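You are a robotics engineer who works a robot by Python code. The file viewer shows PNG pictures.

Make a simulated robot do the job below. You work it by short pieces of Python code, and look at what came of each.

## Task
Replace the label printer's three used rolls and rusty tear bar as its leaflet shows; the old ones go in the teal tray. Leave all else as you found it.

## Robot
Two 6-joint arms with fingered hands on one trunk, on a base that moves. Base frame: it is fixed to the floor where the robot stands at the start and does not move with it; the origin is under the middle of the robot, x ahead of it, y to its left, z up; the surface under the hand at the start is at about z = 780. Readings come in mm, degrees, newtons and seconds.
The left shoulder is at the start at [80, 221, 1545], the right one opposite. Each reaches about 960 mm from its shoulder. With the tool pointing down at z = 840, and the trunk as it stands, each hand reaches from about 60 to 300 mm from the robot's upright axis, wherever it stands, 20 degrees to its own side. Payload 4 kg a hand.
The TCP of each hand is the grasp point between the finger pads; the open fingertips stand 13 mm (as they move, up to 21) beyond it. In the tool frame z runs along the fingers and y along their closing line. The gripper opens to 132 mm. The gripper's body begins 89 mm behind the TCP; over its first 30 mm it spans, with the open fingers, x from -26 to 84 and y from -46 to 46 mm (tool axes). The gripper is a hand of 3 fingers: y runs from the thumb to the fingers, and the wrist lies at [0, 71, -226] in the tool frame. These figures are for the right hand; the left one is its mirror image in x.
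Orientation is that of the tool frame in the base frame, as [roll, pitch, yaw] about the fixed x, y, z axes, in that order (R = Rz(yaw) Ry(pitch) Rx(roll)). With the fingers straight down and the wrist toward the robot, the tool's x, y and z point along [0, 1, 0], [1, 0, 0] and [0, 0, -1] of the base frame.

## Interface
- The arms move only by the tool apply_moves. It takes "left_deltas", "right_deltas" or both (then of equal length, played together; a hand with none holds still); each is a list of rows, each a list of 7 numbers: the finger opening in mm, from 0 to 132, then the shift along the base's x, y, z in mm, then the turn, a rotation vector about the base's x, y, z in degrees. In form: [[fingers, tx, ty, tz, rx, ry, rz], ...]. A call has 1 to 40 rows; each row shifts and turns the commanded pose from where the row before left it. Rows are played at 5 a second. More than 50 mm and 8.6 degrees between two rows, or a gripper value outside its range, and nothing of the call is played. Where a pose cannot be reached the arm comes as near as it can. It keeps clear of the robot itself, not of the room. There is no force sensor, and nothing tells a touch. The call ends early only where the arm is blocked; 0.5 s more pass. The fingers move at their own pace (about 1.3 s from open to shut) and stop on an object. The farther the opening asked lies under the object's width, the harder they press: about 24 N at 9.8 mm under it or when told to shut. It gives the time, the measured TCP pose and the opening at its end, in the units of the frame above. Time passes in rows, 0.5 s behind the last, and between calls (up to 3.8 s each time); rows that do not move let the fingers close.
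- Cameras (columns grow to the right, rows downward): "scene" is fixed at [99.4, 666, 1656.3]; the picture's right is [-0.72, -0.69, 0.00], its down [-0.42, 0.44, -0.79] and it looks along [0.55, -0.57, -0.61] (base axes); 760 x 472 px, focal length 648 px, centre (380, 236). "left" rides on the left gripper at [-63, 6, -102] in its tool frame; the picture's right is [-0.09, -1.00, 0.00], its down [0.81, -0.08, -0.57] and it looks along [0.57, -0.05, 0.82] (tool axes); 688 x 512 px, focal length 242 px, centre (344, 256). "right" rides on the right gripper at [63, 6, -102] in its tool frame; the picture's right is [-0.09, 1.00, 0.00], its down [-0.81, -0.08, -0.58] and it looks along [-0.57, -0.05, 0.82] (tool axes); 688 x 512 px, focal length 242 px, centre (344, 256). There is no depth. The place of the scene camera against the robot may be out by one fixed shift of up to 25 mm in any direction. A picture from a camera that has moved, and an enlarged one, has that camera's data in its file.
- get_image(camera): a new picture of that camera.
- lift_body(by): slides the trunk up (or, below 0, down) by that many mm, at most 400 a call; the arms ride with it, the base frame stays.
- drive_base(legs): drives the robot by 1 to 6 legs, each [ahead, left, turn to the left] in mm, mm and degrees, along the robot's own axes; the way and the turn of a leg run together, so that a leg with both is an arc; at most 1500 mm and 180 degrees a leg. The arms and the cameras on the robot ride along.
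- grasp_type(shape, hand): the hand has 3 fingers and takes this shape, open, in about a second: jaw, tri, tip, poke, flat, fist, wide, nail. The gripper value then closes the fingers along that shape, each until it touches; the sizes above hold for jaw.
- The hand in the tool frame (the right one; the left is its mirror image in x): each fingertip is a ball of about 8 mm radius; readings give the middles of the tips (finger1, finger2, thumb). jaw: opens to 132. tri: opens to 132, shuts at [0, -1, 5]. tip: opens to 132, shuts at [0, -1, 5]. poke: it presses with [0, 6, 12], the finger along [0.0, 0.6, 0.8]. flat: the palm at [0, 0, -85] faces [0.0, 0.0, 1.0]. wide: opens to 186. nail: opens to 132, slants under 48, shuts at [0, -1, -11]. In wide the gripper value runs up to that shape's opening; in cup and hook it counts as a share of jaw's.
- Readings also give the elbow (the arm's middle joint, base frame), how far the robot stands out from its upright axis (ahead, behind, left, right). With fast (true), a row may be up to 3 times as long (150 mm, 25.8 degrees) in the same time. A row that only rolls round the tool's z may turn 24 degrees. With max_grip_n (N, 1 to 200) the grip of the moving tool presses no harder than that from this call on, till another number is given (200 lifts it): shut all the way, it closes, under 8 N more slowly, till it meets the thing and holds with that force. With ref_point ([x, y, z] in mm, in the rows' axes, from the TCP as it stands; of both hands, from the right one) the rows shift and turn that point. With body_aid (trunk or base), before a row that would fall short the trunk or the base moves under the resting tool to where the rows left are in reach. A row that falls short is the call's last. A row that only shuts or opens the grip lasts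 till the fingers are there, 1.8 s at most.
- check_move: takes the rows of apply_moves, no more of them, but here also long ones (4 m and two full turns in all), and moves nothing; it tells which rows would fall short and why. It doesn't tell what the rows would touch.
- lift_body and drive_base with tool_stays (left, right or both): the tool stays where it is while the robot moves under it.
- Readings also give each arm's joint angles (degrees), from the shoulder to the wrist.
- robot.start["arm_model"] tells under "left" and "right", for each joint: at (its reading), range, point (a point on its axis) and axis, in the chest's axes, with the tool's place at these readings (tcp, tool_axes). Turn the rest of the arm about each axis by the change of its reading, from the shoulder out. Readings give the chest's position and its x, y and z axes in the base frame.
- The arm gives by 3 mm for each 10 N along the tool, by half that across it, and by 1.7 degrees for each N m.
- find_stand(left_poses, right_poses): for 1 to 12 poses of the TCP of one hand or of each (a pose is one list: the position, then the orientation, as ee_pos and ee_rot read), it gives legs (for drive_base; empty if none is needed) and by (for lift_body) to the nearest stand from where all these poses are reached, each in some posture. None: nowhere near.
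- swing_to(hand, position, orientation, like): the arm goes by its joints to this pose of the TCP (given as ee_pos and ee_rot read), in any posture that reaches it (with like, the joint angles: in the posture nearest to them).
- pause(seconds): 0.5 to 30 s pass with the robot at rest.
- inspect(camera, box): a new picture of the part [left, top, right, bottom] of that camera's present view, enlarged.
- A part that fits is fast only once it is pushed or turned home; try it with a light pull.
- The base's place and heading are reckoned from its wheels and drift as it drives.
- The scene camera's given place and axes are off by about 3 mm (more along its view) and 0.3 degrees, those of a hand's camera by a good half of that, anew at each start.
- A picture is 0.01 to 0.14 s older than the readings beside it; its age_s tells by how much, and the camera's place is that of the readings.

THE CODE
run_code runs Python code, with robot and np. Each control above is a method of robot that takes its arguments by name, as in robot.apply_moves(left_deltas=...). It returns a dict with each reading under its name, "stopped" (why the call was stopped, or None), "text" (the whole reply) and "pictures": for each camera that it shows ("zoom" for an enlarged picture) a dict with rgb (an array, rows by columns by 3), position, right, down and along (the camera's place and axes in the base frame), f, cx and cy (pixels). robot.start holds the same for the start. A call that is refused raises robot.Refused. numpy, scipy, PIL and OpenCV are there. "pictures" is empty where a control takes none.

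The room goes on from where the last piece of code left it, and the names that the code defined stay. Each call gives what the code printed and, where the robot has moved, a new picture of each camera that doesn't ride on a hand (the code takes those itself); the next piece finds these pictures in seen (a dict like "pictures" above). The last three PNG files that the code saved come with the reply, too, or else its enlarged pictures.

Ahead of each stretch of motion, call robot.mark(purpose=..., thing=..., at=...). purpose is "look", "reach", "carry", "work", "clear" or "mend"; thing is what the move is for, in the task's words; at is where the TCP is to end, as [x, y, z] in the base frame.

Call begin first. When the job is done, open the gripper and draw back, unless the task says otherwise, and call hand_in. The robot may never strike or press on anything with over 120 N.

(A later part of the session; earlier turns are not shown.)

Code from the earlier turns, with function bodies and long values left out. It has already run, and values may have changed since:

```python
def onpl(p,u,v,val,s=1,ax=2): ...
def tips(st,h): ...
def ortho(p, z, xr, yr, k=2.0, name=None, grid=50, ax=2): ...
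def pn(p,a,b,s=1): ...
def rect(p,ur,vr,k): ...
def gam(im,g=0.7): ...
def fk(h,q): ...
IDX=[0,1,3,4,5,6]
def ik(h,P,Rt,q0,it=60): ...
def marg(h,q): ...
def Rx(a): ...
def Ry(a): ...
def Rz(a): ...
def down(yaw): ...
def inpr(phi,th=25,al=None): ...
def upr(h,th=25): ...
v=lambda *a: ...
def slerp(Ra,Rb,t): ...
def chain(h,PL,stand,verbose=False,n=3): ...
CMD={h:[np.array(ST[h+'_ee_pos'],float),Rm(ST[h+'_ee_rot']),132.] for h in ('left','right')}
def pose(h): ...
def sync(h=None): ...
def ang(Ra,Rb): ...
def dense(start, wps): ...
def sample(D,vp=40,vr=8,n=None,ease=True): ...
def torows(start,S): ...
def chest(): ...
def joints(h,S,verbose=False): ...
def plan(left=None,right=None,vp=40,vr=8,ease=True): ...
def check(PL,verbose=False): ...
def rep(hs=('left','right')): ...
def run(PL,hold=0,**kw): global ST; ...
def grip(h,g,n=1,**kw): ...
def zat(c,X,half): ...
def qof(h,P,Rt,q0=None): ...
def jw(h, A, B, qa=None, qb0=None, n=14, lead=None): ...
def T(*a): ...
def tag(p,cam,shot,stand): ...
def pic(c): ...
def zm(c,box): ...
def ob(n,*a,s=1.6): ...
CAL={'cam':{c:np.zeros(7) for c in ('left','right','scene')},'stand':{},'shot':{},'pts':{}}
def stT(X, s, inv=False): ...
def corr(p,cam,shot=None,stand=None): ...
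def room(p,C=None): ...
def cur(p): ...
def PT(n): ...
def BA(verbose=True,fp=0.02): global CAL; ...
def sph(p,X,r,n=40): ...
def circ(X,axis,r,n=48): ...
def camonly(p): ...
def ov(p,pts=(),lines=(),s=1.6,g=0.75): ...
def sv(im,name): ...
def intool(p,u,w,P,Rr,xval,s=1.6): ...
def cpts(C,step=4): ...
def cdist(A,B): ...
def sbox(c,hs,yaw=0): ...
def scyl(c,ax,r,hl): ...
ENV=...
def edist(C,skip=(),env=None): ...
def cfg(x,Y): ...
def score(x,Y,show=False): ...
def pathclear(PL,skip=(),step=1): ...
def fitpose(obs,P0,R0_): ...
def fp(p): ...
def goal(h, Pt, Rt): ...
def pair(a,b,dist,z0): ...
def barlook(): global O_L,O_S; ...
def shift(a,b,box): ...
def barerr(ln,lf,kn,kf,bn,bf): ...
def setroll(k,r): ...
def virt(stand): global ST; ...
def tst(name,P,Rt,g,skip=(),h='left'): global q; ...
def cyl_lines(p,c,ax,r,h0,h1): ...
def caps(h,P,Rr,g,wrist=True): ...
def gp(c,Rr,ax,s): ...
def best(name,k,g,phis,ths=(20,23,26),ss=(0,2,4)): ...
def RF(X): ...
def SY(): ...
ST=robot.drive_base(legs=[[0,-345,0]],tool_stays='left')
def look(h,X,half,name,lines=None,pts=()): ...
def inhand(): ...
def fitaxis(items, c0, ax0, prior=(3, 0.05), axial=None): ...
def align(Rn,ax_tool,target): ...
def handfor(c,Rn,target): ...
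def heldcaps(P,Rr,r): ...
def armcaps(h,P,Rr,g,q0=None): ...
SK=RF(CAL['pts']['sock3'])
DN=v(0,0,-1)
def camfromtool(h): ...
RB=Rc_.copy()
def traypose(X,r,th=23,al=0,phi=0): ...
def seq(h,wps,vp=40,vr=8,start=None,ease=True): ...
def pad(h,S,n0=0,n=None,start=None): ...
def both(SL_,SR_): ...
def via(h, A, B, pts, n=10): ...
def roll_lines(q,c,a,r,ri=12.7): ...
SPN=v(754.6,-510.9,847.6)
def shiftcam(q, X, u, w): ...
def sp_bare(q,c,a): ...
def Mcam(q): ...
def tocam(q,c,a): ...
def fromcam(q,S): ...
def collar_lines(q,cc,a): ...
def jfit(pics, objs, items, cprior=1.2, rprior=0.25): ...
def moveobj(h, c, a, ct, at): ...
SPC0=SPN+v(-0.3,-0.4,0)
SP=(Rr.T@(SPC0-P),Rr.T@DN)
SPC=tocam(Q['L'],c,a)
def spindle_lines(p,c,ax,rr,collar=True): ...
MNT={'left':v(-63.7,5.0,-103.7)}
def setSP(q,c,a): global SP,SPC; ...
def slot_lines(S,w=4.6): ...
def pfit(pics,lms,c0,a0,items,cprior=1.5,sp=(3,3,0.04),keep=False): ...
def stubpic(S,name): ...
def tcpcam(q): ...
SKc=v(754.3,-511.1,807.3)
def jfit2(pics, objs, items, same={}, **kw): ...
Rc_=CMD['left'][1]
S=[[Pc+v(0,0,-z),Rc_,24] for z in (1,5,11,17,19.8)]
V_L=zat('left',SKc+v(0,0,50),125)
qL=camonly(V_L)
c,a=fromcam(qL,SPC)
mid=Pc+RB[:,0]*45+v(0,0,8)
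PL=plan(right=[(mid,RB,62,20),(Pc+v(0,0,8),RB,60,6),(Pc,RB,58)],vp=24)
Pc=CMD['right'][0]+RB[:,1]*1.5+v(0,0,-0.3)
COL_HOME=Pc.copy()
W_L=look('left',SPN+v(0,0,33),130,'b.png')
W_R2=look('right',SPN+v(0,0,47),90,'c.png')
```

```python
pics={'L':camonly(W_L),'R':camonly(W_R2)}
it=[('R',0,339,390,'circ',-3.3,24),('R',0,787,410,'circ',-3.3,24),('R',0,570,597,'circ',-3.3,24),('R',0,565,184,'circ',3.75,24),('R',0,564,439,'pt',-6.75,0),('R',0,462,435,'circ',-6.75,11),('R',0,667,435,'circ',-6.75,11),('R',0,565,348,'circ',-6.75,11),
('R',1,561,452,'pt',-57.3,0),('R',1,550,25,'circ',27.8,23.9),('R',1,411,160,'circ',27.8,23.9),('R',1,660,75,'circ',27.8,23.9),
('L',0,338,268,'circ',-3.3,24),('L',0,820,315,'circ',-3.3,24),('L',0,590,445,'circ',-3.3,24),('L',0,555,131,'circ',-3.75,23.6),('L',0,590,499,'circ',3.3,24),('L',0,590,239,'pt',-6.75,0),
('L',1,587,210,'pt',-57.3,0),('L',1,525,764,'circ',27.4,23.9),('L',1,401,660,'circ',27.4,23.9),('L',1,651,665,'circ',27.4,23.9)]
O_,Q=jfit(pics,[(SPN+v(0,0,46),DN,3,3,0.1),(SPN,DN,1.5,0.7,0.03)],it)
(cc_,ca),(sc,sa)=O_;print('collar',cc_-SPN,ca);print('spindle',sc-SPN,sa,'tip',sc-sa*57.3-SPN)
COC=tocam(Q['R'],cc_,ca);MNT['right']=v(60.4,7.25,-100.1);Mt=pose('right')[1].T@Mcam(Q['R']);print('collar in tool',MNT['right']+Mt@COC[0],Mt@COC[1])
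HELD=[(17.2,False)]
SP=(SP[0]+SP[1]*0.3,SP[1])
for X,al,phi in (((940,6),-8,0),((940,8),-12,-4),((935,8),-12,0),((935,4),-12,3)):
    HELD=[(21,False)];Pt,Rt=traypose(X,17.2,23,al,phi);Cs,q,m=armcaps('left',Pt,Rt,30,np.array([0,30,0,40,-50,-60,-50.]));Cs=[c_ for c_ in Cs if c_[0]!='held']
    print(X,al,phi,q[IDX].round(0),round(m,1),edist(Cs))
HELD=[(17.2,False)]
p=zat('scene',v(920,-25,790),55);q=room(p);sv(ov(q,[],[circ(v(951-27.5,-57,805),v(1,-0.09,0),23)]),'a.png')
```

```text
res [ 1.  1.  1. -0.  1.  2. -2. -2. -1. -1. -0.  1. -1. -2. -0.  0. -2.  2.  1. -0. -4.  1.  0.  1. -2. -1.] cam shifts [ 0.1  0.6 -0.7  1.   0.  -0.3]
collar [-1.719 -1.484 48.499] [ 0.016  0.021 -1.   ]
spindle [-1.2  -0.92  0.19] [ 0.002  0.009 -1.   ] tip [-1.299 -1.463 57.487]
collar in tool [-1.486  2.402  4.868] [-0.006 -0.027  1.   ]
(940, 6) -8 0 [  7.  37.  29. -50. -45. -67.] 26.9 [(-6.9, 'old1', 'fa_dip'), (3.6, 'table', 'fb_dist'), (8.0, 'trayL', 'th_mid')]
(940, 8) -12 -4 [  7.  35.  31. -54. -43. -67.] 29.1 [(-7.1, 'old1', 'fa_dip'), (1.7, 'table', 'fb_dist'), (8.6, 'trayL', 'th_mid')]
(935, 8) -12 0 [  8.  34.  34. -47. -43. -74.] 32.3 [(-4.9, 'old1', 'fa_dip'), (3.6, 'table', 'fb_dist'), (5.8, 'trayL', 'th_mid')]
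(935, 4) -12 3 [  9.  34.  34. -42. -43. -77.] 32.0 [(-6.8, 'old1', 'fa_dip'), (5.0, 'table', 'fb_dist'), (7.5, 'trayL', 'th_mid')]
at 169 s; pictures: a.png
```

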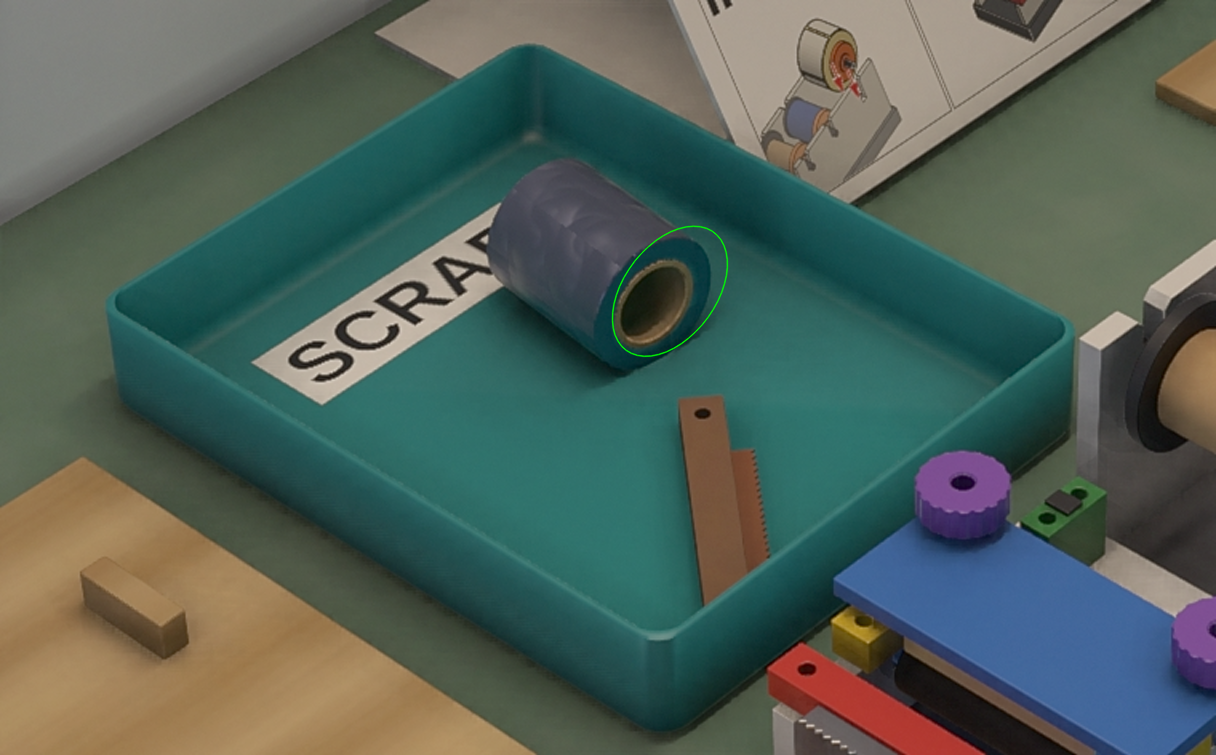

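```python
q=room(p)
e1=onpl(q,653,303,805,1.6);b1=onpl(q,702,400,786,1.6);b2=onpl(q,727,590,786,1.6);print(e1,b1,b2)
ax=v(1,-0.06,0)/np.linalg.norm(v(1,-0.06,0));ENV['old1']=scyl(e1+ax*27.5,ax,23,27.5)
u=(b2-b1)/np.linalg.norm(b2-b1);n_=np.cross(u,v(0,0,1))
def barf(X):
    d=X-b1;a_=np.abs(d@u-52)-52;b_=np.abs(d@n_+(3 if (n_@v(-0.7,-0.7,0))<0 else -3))-11;c_=X[:,2]-788
    A=np.c_[a_,b_,c_];return np.linalg.norm(np.maximum(A,0),axis=1)+np.minimum(A.max(1),0)
ENV['oldbar']=barf
def search(r,xs,ys,als,phis,extra=()):
    global HELD
    out=[]
    for al in als:
      for phi in phis:
        q0=np.array([0,30,0,40,-50,-60,-65.+al])
        for x in xs:
          for y in ys:
            Pt,Rt=traypose((x,y),r,23,al,phi)
            HELD=[(r,False)];Ch=heldcaps(Pt,Rt,r);eh=edist(Ch,('table',))[0]
            if eh[0]<3: continue
            Cs=caps('left',Pt,Rt,2*r+7);e=edist(Cs,('table',))[0];et=edist(Cs,env={'t':ENV['table']})[0][0]
            if e[0]<5 or et<2.5: continue
            qq=qof('left',Pt,Rt,q0);C_,Rc__=chest();m=marg('left',qq)-np.linalg.norm(C_+Rc__@fk('left',qq)[0]-Pt)
            if m>15: out.append((min(e[0],eh[0]+3),x,y,al,phi,e,eh,round(m),qq[IDX].round(0)))
    HELD=[(r,False)];return sorted(out,key=lambda o:-o[0])
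o=search(17.2,range(850,991,12),range(-70,41,10),(-90,-70,-45,-20,0,25),(0,12))
for x in o[:25]: print(x)
```

```text
[923.034 -49.146 805.   ] [894.756 -42.239 786.   ] [826.238  13.882 786.   ]
(7.2, 922, 10, -45, 0, (7.2, 'old1', 'fa_dist'), (7.6, 'old1', 'held'), 35, array([  16.,   31.,   40.,   -7.,  -26., -137.]))
(5.9, 910, 10, -45, 0, (5.9, 'oldbar', 'fb_dist'), (8.4, 'old1', 'held'), 34, array([  16.,   28.,   45.,   -6.,  -28., -138.]))
at 169 s; pictures: none, as the robot has not moved
```

```python
def search(r,xs,ys,als,phis,dz=3,ths=(23,),cl=4):
    global HELD
    out=[]
    for th in ths:
     for al in als:
      for phi in phis:
        q0=np.array([0,30,0,40,-50,-60,-65.+al])
        for x in xs:
          for y in ys:
            Pt,Rt=traypose((x,y),r,th,al,phi);Pt=Pt+v(0,0,dz+27*abs(np.sin(np.radians(th-24))))
            HELD=[(r,False)];Ch=heldcaps(Pt,Rt,r);eh=edist(Ch,('table',))[0]
            if eh[0]<2: continue
            Cs=caps('left',Pt,Rt,2*r+5);e=edist(Cs,('table',))[0];et=edist(Cs,env={'t':ENV['table']})[0][0]
            if e[0]<cl or et<2.5: continue
            qq=qof('left',Pt,Rt,q0);C_,Rc__=chest();m=marg('left',qq)-np.linalg.norm(C_+Rc__@fk('left',qq)[0]-Pt)
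            if m>12: out.append((min(e[0],eh[0]+3),x,y,th,al,phi,e,eh,round(m),qq[IDX].round(0)))
    HELD=[(r,False)];return sorted(out,key=lambda o:-o[0])
o=search(17.2,range(860,1001,10),range(-75,46,10),(-70,-55,-40,-20,0,25,45),(-8,0,12))
print(len(o))
seen_=set()
for x in o:
    k=(x[1]//20,x[2]//20)
    if k not in seen_: seen_.add(k);print(x)
```

```text
22
(9.0, 890, 15, 23, 45, 12, (10.0, 'old1', 'fb_dip'), (6.0, 'oldbar', 'held'), 34, array([  6.,  35.,  36., -35., -78., -30.]))
(8.4, 920, 15, 23, -40, -8, (8.4, 'trayL', 'th_dip'), (13.3, 'old1', 'held'), 46, array([  13.,   25.,   48.,  -29.,  -24., -115.]))
(7.9, 910, 15, 23, -40, -8, (7.9, 'oldbar', 'fb_dist'), (13.3, 'old1', 'held'), 50, array([  14.,   22.,   52.,  -27.,  -25., -117.]))
(5.5, 880, -5, 23, -40, 12, (5.5, 'oldbar', 'fb_dist'), (2.6, 'oldbar', 'held'), 36, array([  17.,   26.,   49.,   -1.,  -41., -136.]))
(5.5, 900, -5, 23, -40, 12, (5.5, 'oldbar', 'fb_dist'), (5.8, 'old1', 'held'), 37, array([  16.,   31.,   41.,   -2.,  -38., -135.]))
(5.2, 870, -55, 23, -20, -8, (5.2, 'wallF', 'cam'), (3.9, 'oldbar', 'held'), 62, array([  0.,  14.,  64., -50., -49., -80.]))
(5.1, 880, -65, 23, -40, 0, (5.1, 'oldbar', 'th_dist'), (4.6, 'oldbar', 'held'), 55, array([   7.,   17.,   62.,  -21.,  -37., -117.]))
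(4.4, 870, -65, 23, -40, 0, (4.4, 'oldbar', 'th_dist'), (8.4, 'oldbar', 'held'), 54, array([   7.,   15.,   65.,  -20.,  -38., -118.]))
at 169 s; pictures: none, as the robot has not moved
```

```python
HELD=[(17.2,False)]
PBW2=COL_HOME+RB[:,0]*100+v(0,0,28)
SB=seq('right',[(COL_HOME+v(0,0,46),RB,30,10),(COL_HOME+v(0,0,46)+RB[:,0]*50,RB,30,20),(PBW2,RB,30)],vp=25)
Pt,Rt=traypose((922,15),17.2,23,-42,-6);Pt=Pt+v(0,0,2)
P0,R0_=CMD['left'][0].copy(),CMD['left'][1]
up=P0+v(0,0,98);above=Pt+v(-6,-4,75)
SA1=seq('left',[(up,R0_,24)],vp=22,ease=False);SA1=[[P0+v(0,0,8),R0_,24]]+SA1
W=via('left',(up+v(3,12,14),R0_,24),(above,Rt,24),[(810,-370,975),(870,-170,950)],n=12)
SA2=seq('left',[(up+v(3,12,14),R0_,24,8)]+W+[(Pt,Rt,24)],vp=45,vr=8.4,start=[up,R0_,24])
ENV['spindle']=scyl(stT(SPC0,CAL['stand'][2]),v(0,0,1),12,28.5);ENV['stub']=scyl(stT(SPC0,CAL['stand'][2]),v(0,0,1),4,57.3)
PL=both(pad('left',SA1+SA2,len(SB)-2),SB);check(PL);pathclear(PL,skip=('spindle','stub','sock3','table'));pathclear({'left':SA2[:-2]})
cb=RF(v(707.9,-367.2,815.5))
HELD=[None]
for h in (-30,-22,-15,-8):
    Rb=upr(h,23);Pg=gp(cb,Rb,DN,2);Cs,q,m=armcaps('left',Pg,Rb,56,np.array([-20,0,0,70,80,-40,10.]));print(h,q[IDX].round(0),round(m,1),edist(Cs,('blue',)))
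HELD=[(17.2,False)]
```

```text
left 39 rows; min margin -64.8 end [ 14.208  26.495  45.822 -21.305 -23.753 236.806]
right 39 rows; min margin 25.2 end [  8.333  12.185  90.17   27.322 -72.965 135.698]
left hand would fall short: row 30, 31, 32, 33, 34, 35, 36 (row 30: joint 6 at its end (1 is at the shoulder); short by 6.0 mm and 4.0 degrees; another posture of the arm reaches the last pose; with body_aid the robot looks for a place from which the rows are in reach)
left fingertips at the last pose, as now bent (base frame): [[905.0, 2.0, 791.0], [919.0, -15.0, 800.0], [942.0, 27.0, 801.0]]
right fingertips at the last pose, as now bent (base frame): [[795.0, -620.0, 909.0], [781.0, -601.0, 908.0], [834.0, -579.0, 911.0]]
{'left': (9.5, 'old1', 'fa_dist', 38), 'right': (42.4, 'roomwall', 'wrist', 6), 'arms': (np.float64(24.9), 'held', 'th_dist', 0)}
{'left': (24.1, 'old1', 'held', 25), 'arms': (np.float64(-12.3), 'fb_dist', 'th_prox', 0)}
-30 [-17.  -9.  73.  87. -52.  -4.] 57.2 [(4.3, 'sock1', 'fa_dist'), (6.9, 'rboard', 'fa_dist'), (13.4, 'table', 'fa_dist')]
-22 [-23. -11.  75.  93. -40.  -4.] 55.3 [(6.9, 'rboard', 'fa_dist'), (8.1, 'sock1', 'fa_dist'), (13.1, 'pin2', 'th_dip')]
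-15 [-29. -11.  76. 101. -28.  -7.] 54.5 [(6.9, 'rboard', 'fa_dist'), (11.0, 'white', 'th_dip'), (12.1, 'sock1', 'fa_dist')]
-8 [-35. -11.  76. 116. -17. -17.] 47.7 [(6.8, 'white', 'th_dip'), (6.9, 'rboard', 'fa_dist'), (13.4, 'table', 'fa_dist')]
at 169 s; pictures: scene
```

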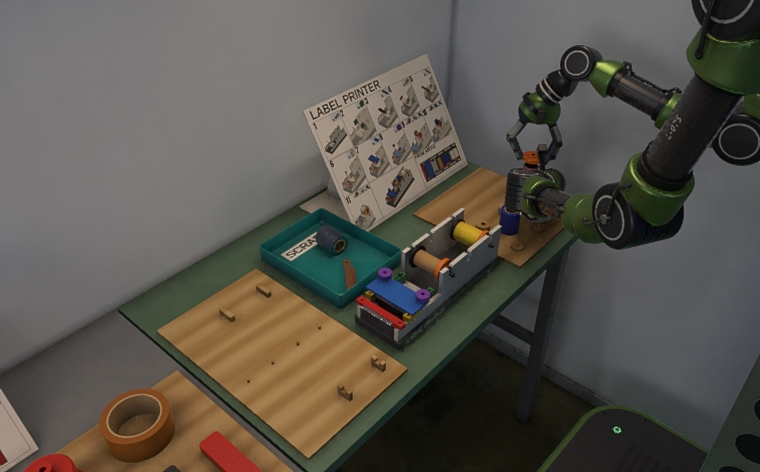

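```python
def via(h,A,B,pts,n=10,qb0=None,qa=None):
    from scipy.interpolate import CubicSpline
    W=jw(h,A,B,n=n,qb0=qb0,qa=qa);X=np.array([A[0]]+[np.array(p,float) for p in pts]+[B[0]]);s=np.r_[0,np.cumsum(np.linalg.norm(np.diff(X,axis=0),axis=1))];cs=CubicSpline(s/s[-1],X,bc_type='natural')
    return [(cs((i+1)/n),w[1],w[2],10) for i,w in enumerate(W)]
o=search(17.2,range(880,916,5),range(5,31,5),(30,38,45,52),(6,12,18),dz=2)
for x in o[:8]: print(x)
Rb=upr(-18,23)
for al,phi in ((45,12),(-42,-6)):
    print(ang(R0_,inpr(phi,23,al)),ang(inpr(phi,23,al),Rb))
```

```text
(9.1, 890, 20, 23, 52, 12, (9.1, 'trayL', 'th_dip'), (9.3, 'oldbar', 'held'), 26, array([  6.,  39.,  28., -34., -79., -23.]))
(8.8, 885, 20, 23, 52, 12, (8.8, 'trayL', 'th_dip'), (6.2, 'oldbar', 'held'), 30, array([  6.,  37.,  32., -34., -80., -24.]))
(8.7, 890, 15, 23, 45, 12, (9.8, 'old1', 'fb_dip'), (5.7, 'oldbar', 'held'), 33, array([  6.,  35.,  35., -35., -78., -30.]))
(7.9, 890, 15, 23, 45, 6, (7.9, 'old1', 'fb_dip'), (5.7, 'oldbar', 'held'), 15, array([  4.,  44.,  17., -40., -76., -24.]))
(7.5, 895, 10, 23, 38, 12, (7.5, 'old1', 'fb_dip'), (5.1, 'oldbar', 'held'), 36, array([  6.,  33.,  38., -36., -75., -37.]))
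(7.3, 890, 15, 23, 52, 12, (7.3, 'old1', 'fb_dip'), (5.5, 'oldbar', 'held'), 26, array([  5.,  38.,  28., -34., -79., -22.]))
(7.1, 890, 15, 23, 38, 6, (7.1, 'trayL', 'th_dip'), (5.7, 'oldbar', 'held'), 29, array([  4.,  37.,  31., -41., -76., -34.]))
(7.0, 895, 15, 23, 38, 6, (7.0, 'old1', 'fb_dip'), (8.5, 'oldbar', 'held'), 25, array([  4.,  39.,  27., -41., -75., -32.]))
112.0413066821104 129.0065716046778
178.41993795096582 158.9094188210009
at 169 s; pictures: none, as the robot has not moved
```

```python
HELD=[(17.2,False)]
Pt,Rt=traypose((891,16),17.2,23,46,12);Pt=Pt+v(0,0,1.5)
above=Pt+v(-4,-2,75)
W=via('left',(up+v(3,12,14),R0_,24),(above,Rt,24),[(805,-360,975),(860,-160,950)],n=12,qb0=np.array([6,30,0,45,-35,-78,-30.]))
SA2=seq('left',[(up+v(3,12,14),R0_,24,8)]+W+[(Pt,Rt,24)],vp=45,vr=8.4,start=[up,R0_,24])
PL=both(pad('left',SA1+SA2,len(SB)-2),SB);check(PL);pathclear(PL,skip=('spindle','stub','sock3','table'));pathclear({'left':SA2[:-2],'right':[SB[-1]]*(len(SA2)-2)})
if min(j[1] for j in joints('left',PL['left']))>8:
    PL=both(pad('left',SA1,len(SB)-2),SB)
    robot.mark(purpose='work',thing='collar and used pink roll off the spindle',at=list(map(float,up)))
    run(PL)
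    X_R=look('right',v(755,-510.7,885),110,'a.png',lambda q:sp_bare(q,SPC0,DN)[:4])
```

```text
left 30 rows; min margin 15.0 end [  5.741  35.713  33.209 -35.094 -77.403 -28.864]
right 30 rows; min margin 25.2 end [  8.333  12.185  90.17   27.322 -72.965 135.698]
every row is in reach
left fingertips at the last pose, as now bent (base frame): [[903.0, -10.0, 797.0], [919.0, 5.0, 807.0], [879.0, 28.0, 793.0]]
right fingertips at the last pose, as now bent (base frame): [[795.0, -620.0, 909.0], [781.0, -601.0, 908.0], [834.0, -579.0, 911.0]]
{'left': (6.9, 'oldbar', 'held', 29), 'right': (42.4, 'roomwall', 'wrist', 6), 'arms': (np.float64(24.9), 'held', 'th_dist', 0)}
{'left': (26.5, 'stub', 'held', 0), 'right': (42.4, 'roomwall', 'wrist', 0), 'arms': (np.float64(67.8), 'held', 'ball', 0)}
left [ 753.7 -510.9  943.7] [178.6  65.5 133.7] w 28.7 | meas-cmd [ 0.463  0.304 -1.424] [-0.146 -0.062 -0.02 ] | q [-28.4   3.4  84.7  69.3 -60.3  24.7] tips [[-11.8, 21.4, 4.9], [12.0, 22.7, 4.9], [-0.4, -23.3, 4.3]]
right [ 811.9 -595.2  912.8] [179.9   0.1 -54.9] w 41.8 | meas-cmd [ 0.316 -1.227  0.1  ] [0.025 0.139 0.2  ] | q [  8.8  11.5  91.5  27.7 -73.8 135.4] tips [[12.5, 29.0, 5.0], [-11.5, 29.3, 5.0], [-0.2, -27.2, 3.4]]
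t 172.1 stopped None chest [224.9, -348.1, 1459.9]
at 172 s; pictures: scene, a.png
```

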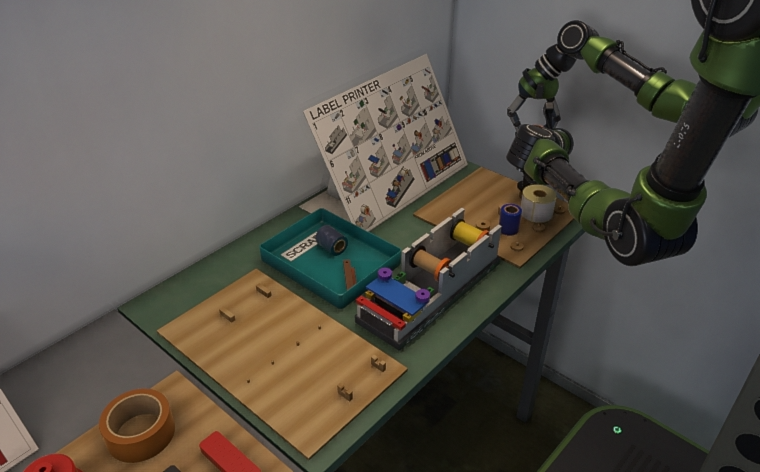

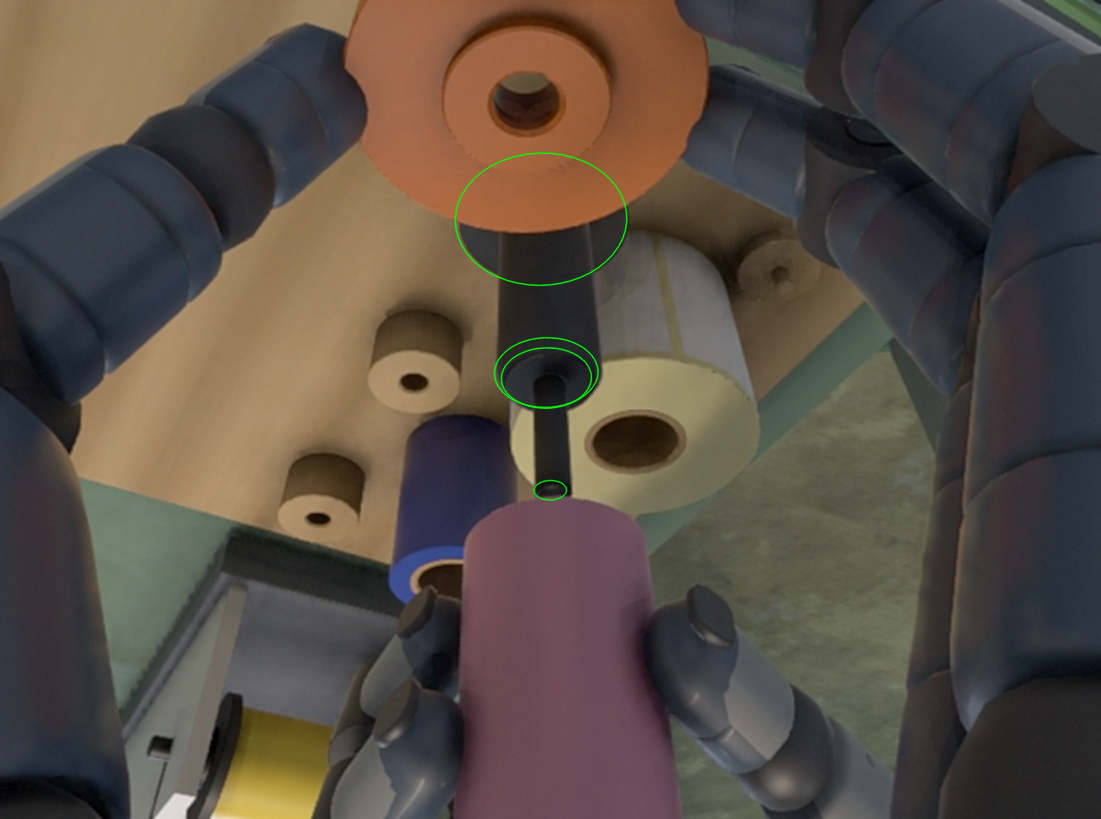

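```python
robot.mark(purpose='carry',thing='used pink roll to the teal tray',at=list(map(float,Pt)))
run({'left':SA2})
c,a=inhand();print(c,a)
p=look('scene',v(900,0,810),55,'a.png',lambda q:[circ(c+a*27.5,a,17.2),circ(c-a*27.5,a,17.2)])
sv(ov(pic('left')),'b.png')
P1,R1=CMD['left'][0]+v(0,0,-2.0),CMD['left'][1]
HELD=[None]
Rb=upr(-18,23);PgB=gp(cb,Rb,DN,2);pre=PgB-Rb[:,2]*14+v(0,0,46)
out1=P1-R1[:,2]*40+v(0,0,40)
W=via('left',(out1,R1,42),(pre,Rb,57),[(830,-130,945),(730,-300,965),(700,-358,925)],n=12,qb0=np.array([-26,-10,0,85,90,-35,0.]))
S=seq('left',[(P1-R1[:,2]*12+v(0,0,14),R1,41,6),(out1,R1,42,10)]+W,vp=45,vr=8.4,start=[P1,R1,41])
PL={'left':S};check(PL);pathclear(PL,skip=('table',));pathclear({'left':S[2:]},skip=('table','blue'))
```

```text
left [895.7  11.7 803.5] [167.  -22.7  50.9] w 29.4 | meas-cmd [1.492 0.727 0.775] [ 0.18  -0.143 -0.143] | q [  5.7  34.2  36.4 -35.2 -78.5 -29.7] tips [[-11.8, 21.4, 4.9], [12.0, 22.7, 4.9], [-0.3, -22.4, 3.8]]
t 176.6 stopped None chest [224.4, -347.4, 1460.1]
[896.409  11.414 802.476] [ 0.69   0.723 -0.03 ]
left 21 rows; min margin 18.2 end [-26.46  -16.872  89.812  84.142 -32.473  10.856]
every row is in reach
left fingertips at the last pose, as now bent (base frame): [[708.0, -348.0, 875.0], [699.0, -343.0, 853.0], [689.0, -387.0, 864.0]]
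{'left': (11.7, 'trayL', 'th_dip', 0), 'arms': (np.float64(200.8), 'cam', 'elbow', 17)}
{'left': (28.0, 'white', 'th_dist', 18), 'arms': (np.float64(200.8), 'cam', 'elbow', 15)}
at 177 s; pictures: scene, a.png, b.png
```

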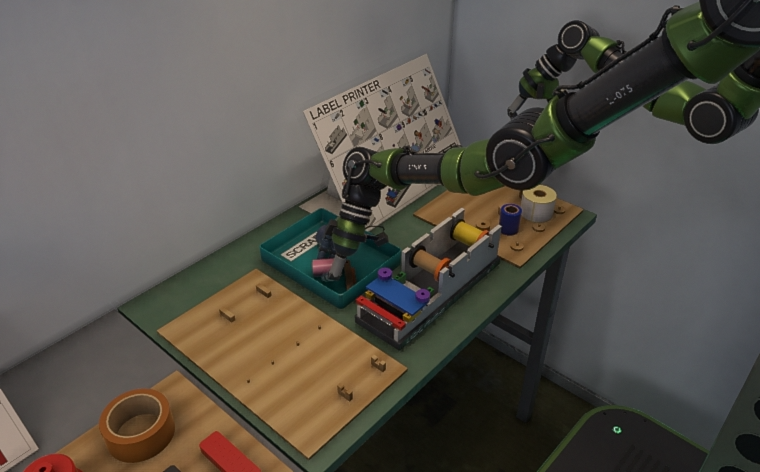

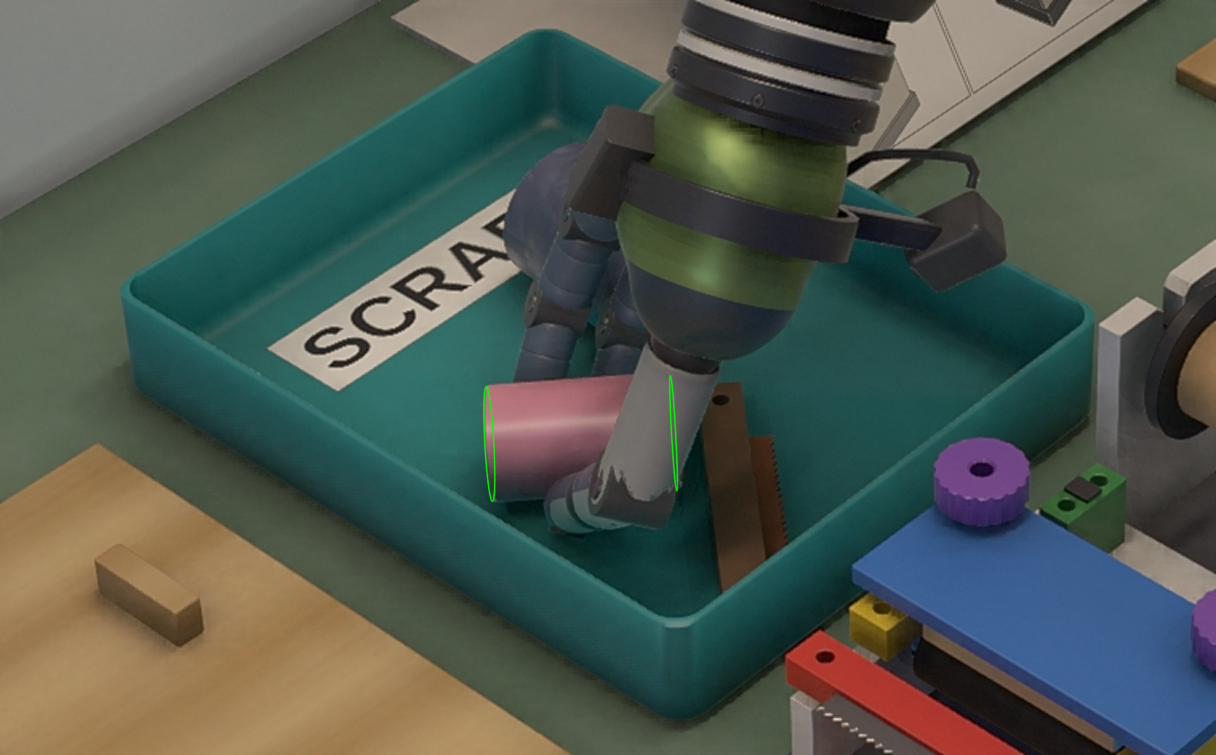

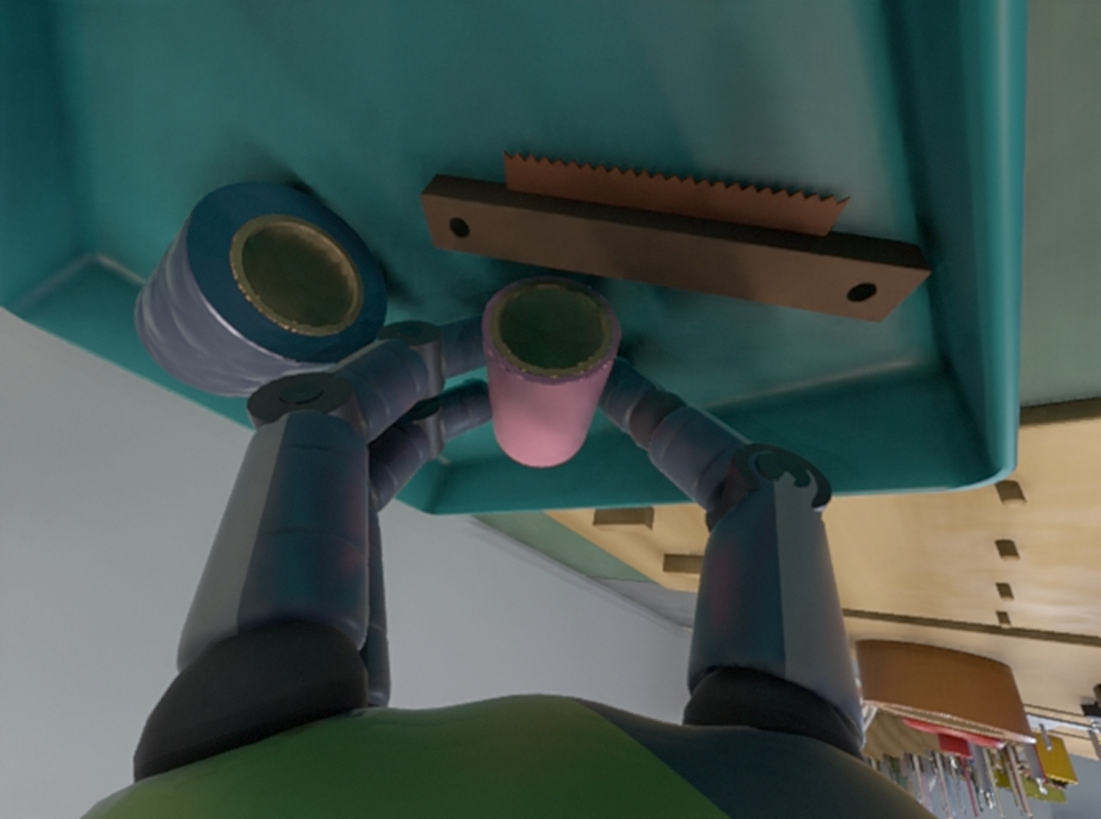

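```python
robot.mark(purpose='carry',thing='used pink roll to the teal tray',at=list(map(float,P1)))
run({'left':[[P1,R1,24]]})
robot.mark(purpose='clear',thing='used pink roll',at=list(map(float,out1)))
run({'left':[[P1,R1,41]]+S[:2]})
robot.mark(purpose='reach',thing='new blue ribbon roll',at=list(map(float,PgB)))
run({'left':S[2:]})
Y_L=look('left',cb+v(0,0,10),110,'a.png',lambda q:roll_lines(q,cb,DN,22.5,12.9))
Y_R=look('right',cb,45,'b.png',lambda q:roll_lines(q,cb,DN,22.5,12.9))
```

```text
left [895.3  12.  803.1] [167.1 -22.8  50.7] w 29.7 | meas-cmd [1.092 1.027 2.375] [ 0.316 -0.135 -0.304] | q [  5.7  34.2  36.3 -35.3 -78.4 -29.7] tips [[-12.2, 21.6, 4.9], [12.0, 22.7, 4.9], [0.3, -21.8, 3.3]]
t 177.1 stopped None chest [224.4, -347.6, 1460.0]
left [881.    6.  861.6] [166.9 -22.3  50.9] w 41.9 | meas-cmd [ 0.296 -0.083 -2.356] [-0.189  0.037 -0.181] | q [  5.4  25.8  60.7 -34.1 -91.8 -38.6] tips [[-12.1, 27.5, 5.8], [12.1, 29.0, 4.9], [0.3, -30.1, 4.3]]
t 179.2 stopped None chest [226.7, -348.0, 1458.8]
left [ 692.8 -362.4  867.8] [178.9  67.  160.9] w 56.5 | meas-cmd [-0.198  3.446  1.462] [ 0.407 -0.137 -0.087] | q [-26.4 -17.9  91.2  83.3 -32.6  11.2] tips [[-12.2, 36.0, 4.8], [12.0, 36.4, 5.1], [0.5, -37.2, 4.6]]
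t 183.6 stopped None chest [225.5, -347.0, 1460.6]
at 184 s; pictures: scene, a.png, b.png
```

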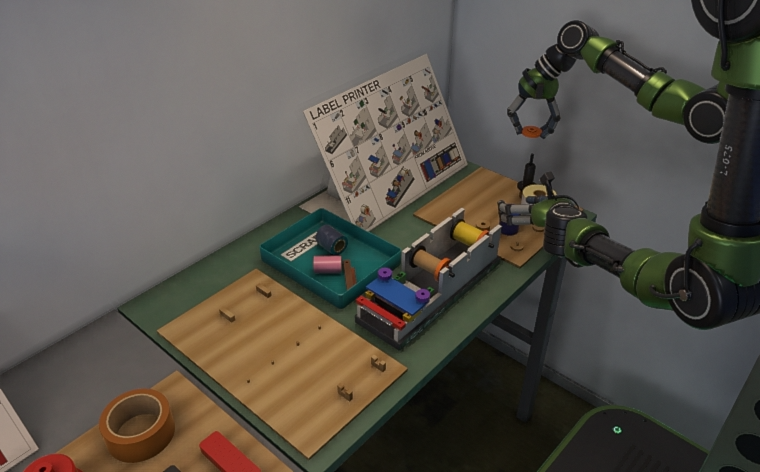

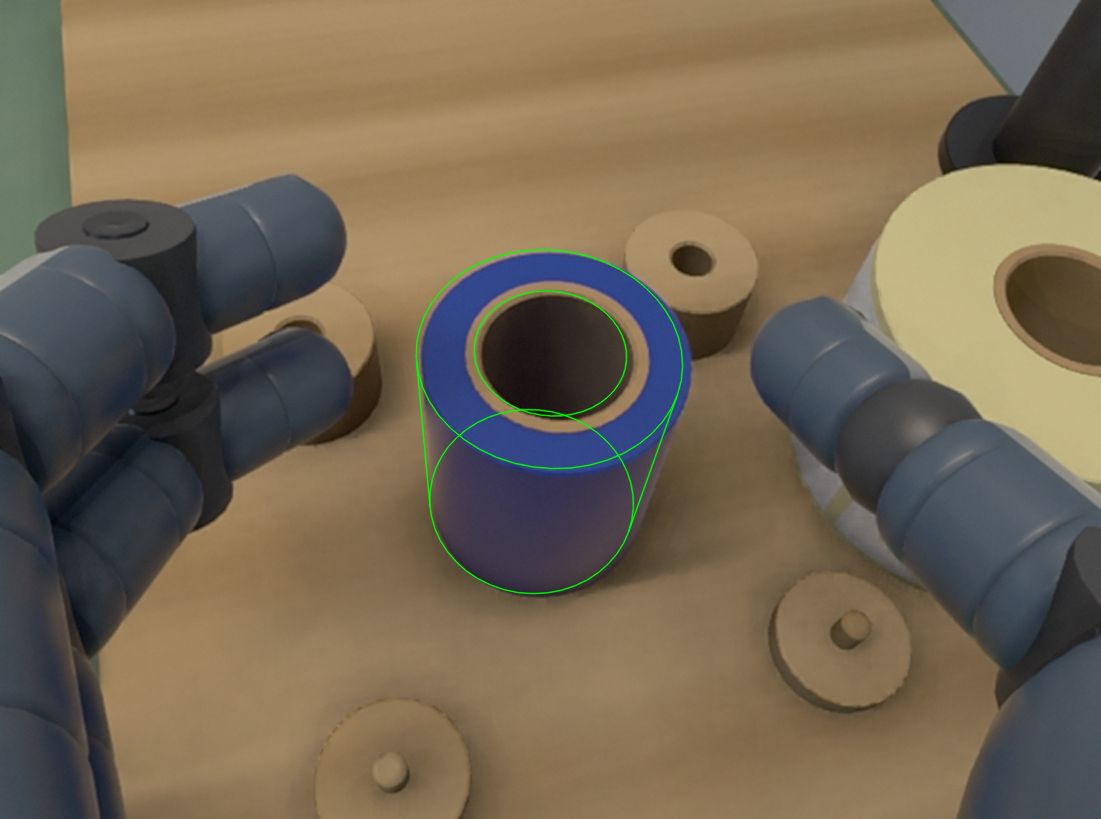

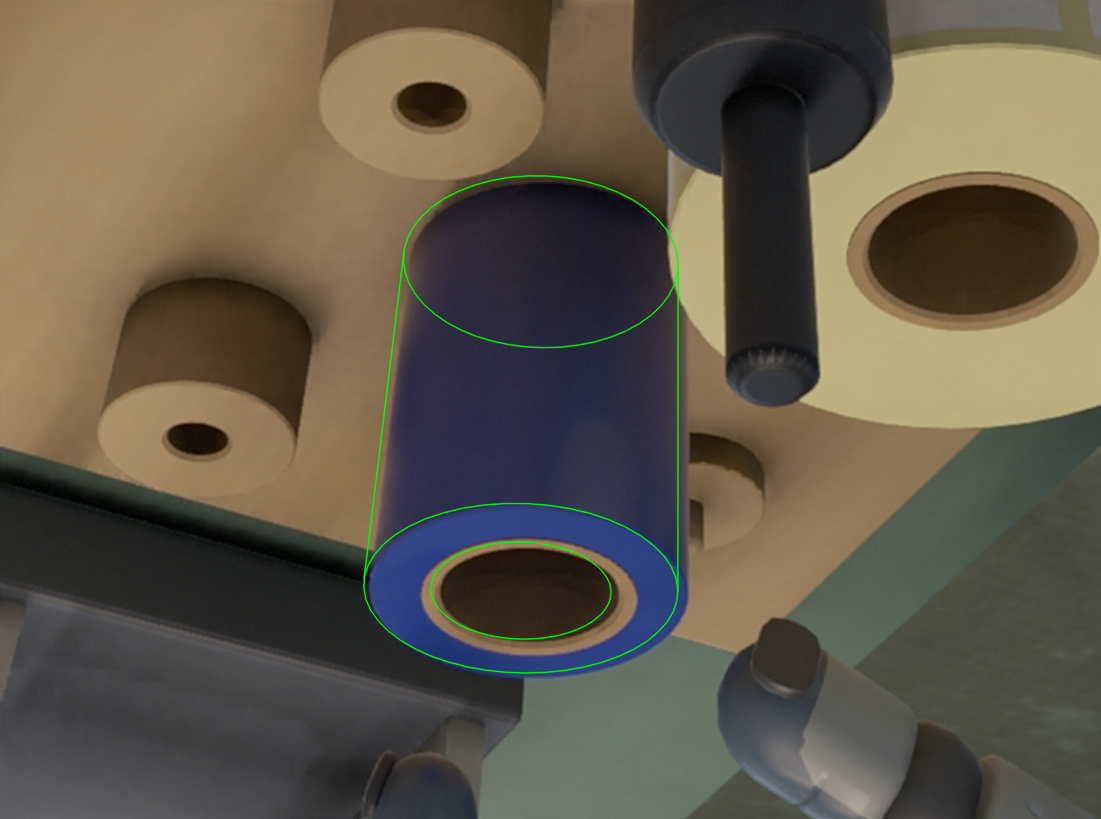

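```python
qL=camonly(Y_L)
it=[(qL,421,360,'circ',-27.5,22.8),(qL,692,372,'circ',-27.5,22.8),(qL,552,252,'circ',-27.5,22.8),(qL,560,476,'circ',-27.5,22.8),(qL,540,595,'circ',27.7,22.8),(qL,558,357,'pt',-27.7,0)]
c,a,res=fitaxis(it,cb,DN,prior=(2,0.002),axial=0.7);print(c-cb,res.round(1))
d=gp(c,Rb,DN,2)-tcpcam(qL);print(d,PgB-CMD['left'][0])
Pc=CMD['left'][0]+0.7*d+0.3*(PgB-CMD['left'][0]);cb=c
S=seq('left',[(Pc+v(0,0,14)-Rb[:,2]*3,Rb,57,8),(Pc,Rb,56)],vp=20);pathclear({'left':S})
robot.mark(purpose='reach',thing='new blue ribbon roll',at=list(map(float,Pc)))
run({'left':S})
Y_L=look('left',cb+v(0,0,0),125,'a.png',lambda q:roll_lines(q,cb,DN,22.8,12.9))
Y_R=look('right',cb,45,'b.png')
```

```text
[-1.088 -1.037 -0.088] [ 0.4  0.6  0.7  0.5 -3.3 -0.  -2.3]
[ 12.908  -6.859 -53.154] [ 12.256  -3.982 -51.47 ]
{'left': (4.3, 'blue', 'fa_dist', 4), 'arms': (np.float64(206.9), 'th_dist', 'fb_dist', 0)}
left [ 704.6 -371.2  813.8] [178.6  67.  160.6] w 56.5 | meas-cmd [-1.111  0.642  0.111] [ 0.518 -0.175 -0.111] | q [-26.7 -11.9  76.2  97.6 -32.3  -5.6] tips [[-12.2, 36.0, 4.8], [12.0, 36.4, 5.1], [0.5, -37.2, 4.6]]
t 185.1 stopped None chest [225.8, -347.1, 1460.6]
at 185 s; pictures: scene, a.png, b.png
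```

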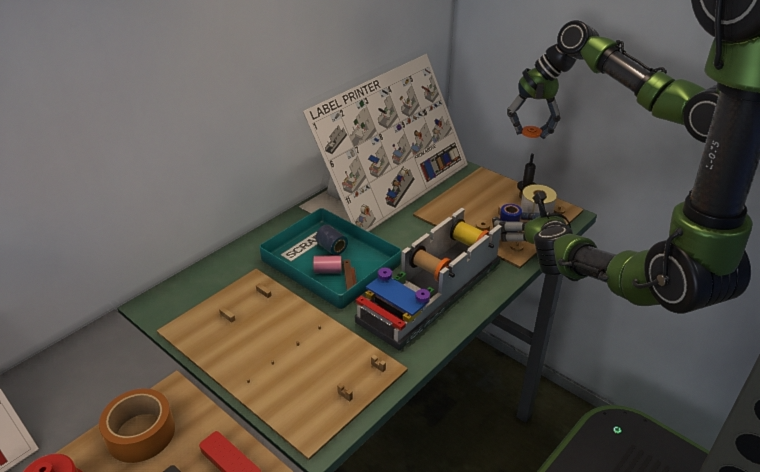

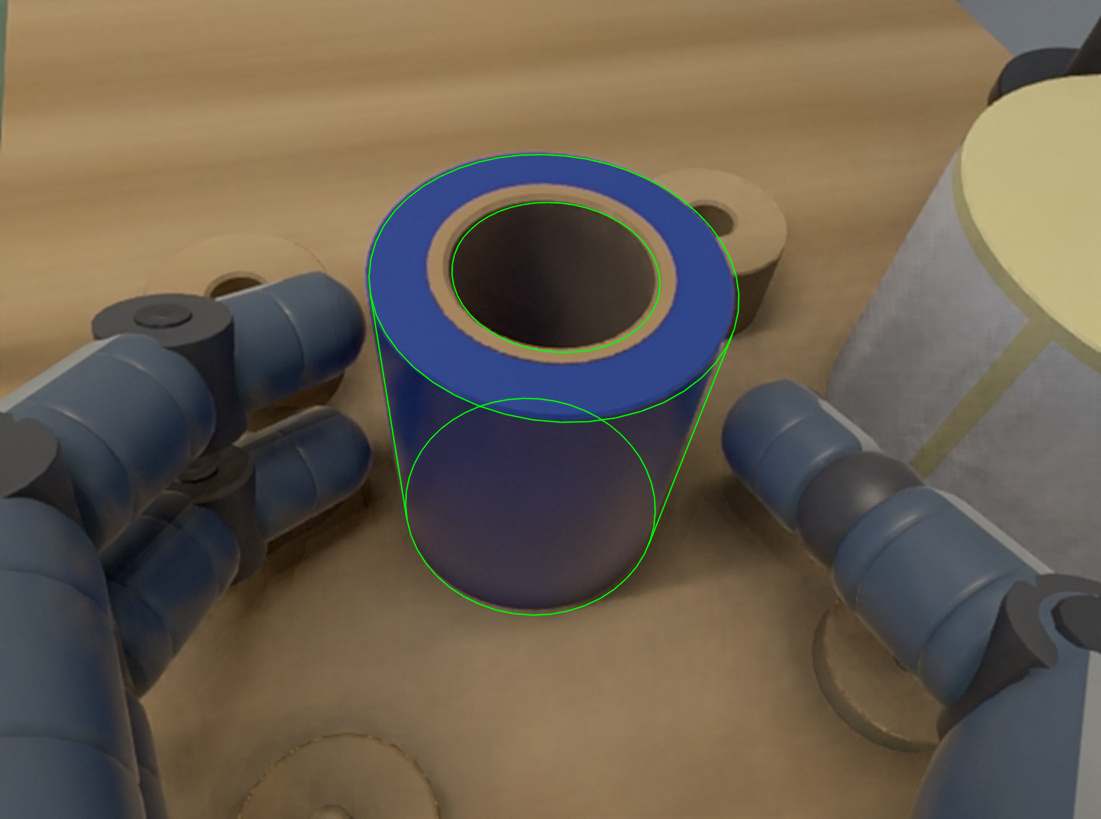

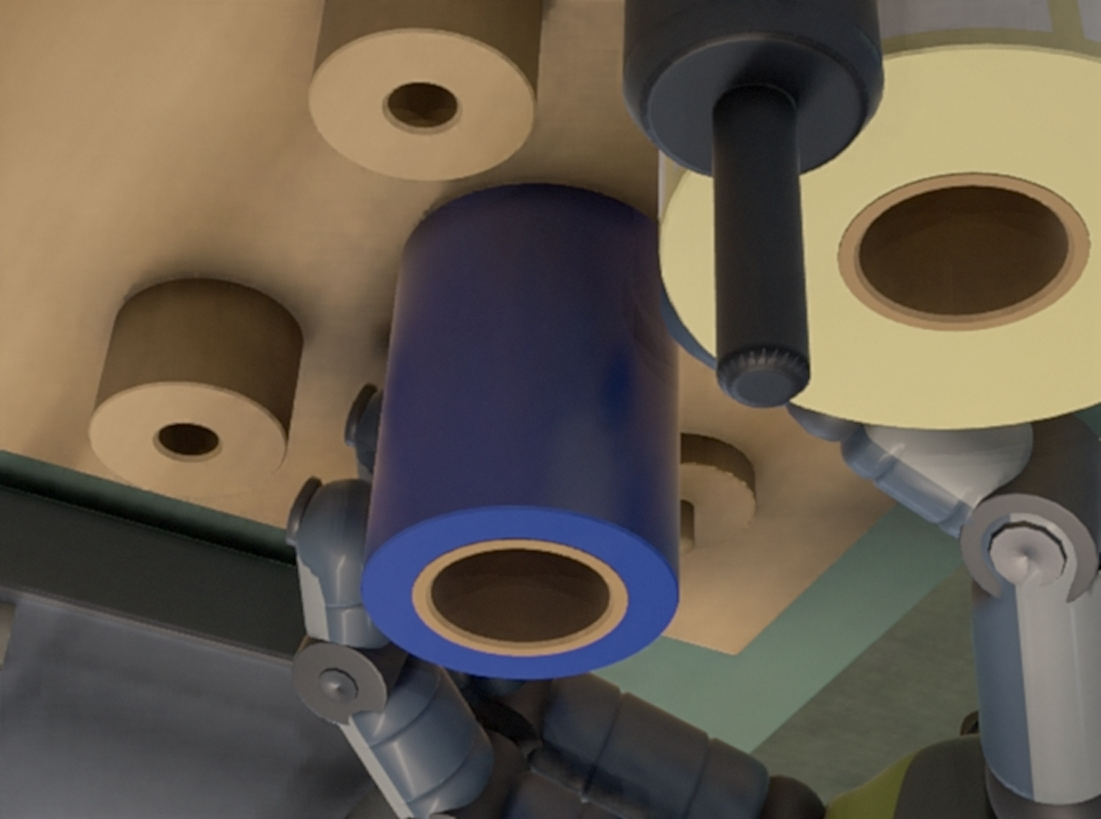

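```python
qL=camonly(Y_L);setSP(qL,cb+v(0.5,0,0),DN);HELD=[(22.8,False)];ENV.pop('blue')
ENV['old2']=scyl(v(893,16,799.2),v(0.69,0.72,0),17.2,27.5)
Ph,Rh=handfor(SPC0+v(0,0,57.3+27.7+6),upr(-45,23),DN)
P0,R0_=CMD['left'][0].copy(),CMD['left'][1]
up=P0+v(0,0,62)
W=via('left',(up,R0_,33),(Ph+v(0,0,12),Rh,33),[(712,-405,928),(738,-472,955)],n=8)
S=seq('left',[(P0+v(0,0,12),R0_,33),(up,R0_,33,20)]+W+[(Ph,Rh,33)],vp=30,vr=8)
PL={'left':S};check(PL);pathclear({'left':S[1:]});pathclear({'left':S[1:]},skip=('stub',))
robot.mark(purpose='carry',thing='new blue ribbon onto the spindle',at=list(map(float,Ph)))
grip('left',33);run(PL)
Y_L=zat('left',SPC0+v(0,0,55),125);qL=camonly(Y_L);c,a=fromcam(qL,SPC);print(c-SPC0,a)
sv(ov(qL,[],roll_lines(qL,c,a,22.8,12.9)+sp_bare(qL,SPC0,DN)[3:4]),'a.png')
Y_R=look('right',SPC0+v(0,0,58),100,'b.png',lambda q:roll_lines(q,c,a,22.8,12.9)+sp_bare(q,SPC0,DN)[1:4])
```

```text
SP (array([-2.871,  0.899,  2.487]), array([ 0.921, -0.01 ,  0.391]))
left 11 rows; min margin 49.8 end [-28.018   3.632  81.972  71.964 -59.497  20.405]
every row is in reach
left fingertips at the last pose, as now bent (base frame): [[783.0, -490.0, 946.0], [776.0, -483.0, 923.0], [727.0, -537.0, 934.0]]
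{'left': (13.5, 'stub', 'held', 9), 'arms': (np.float64(61.9), 'held', 'fb_dist', 9)}
{'left': (14.4, 'white', 'th_dip', 0), 'arms': (np.float64(61.9), 'held', 'fb_dist', 9)}
left [ 704.6 -371.3  813.8] [178.9  67.  160.9] w 41.3 | meas-cmd [-1.111  0.542  0.111] [ 0.407 -0.137 -0.087] | q [-26.8 -11.9  76.2  97.5 -32.3  -5.5] tips [[-12.2, 27.3, 5.3], [12.4, 28.0, 4.4], [0.1, -27.6, 3.3]]
t 186.5 stopped None chest [225.7, -347.1, 1460.6]
left [ 748.9 -509.7  937.5] [177.9  67.2 132.8] w 40.8 | meas-cmd [-2.363 -0.187  0.58 ] [ 0.038 -0.333 -0.266] | q [-28.3   2.7  83.4  71.7 -59.4  20.5] tips [[-12.2, 27.3, 5.3], [12.4, 28.0, 4.4], [0.1, -27.6, 3.3]]
t 189.3 stopped None chest [224.6, -347.7, 1459.8]
[-4.036 -0.597 91.474] [ 0.007 -0.001 -1.   ]
at 189 s; pictures: scene, a.png, b.png
```

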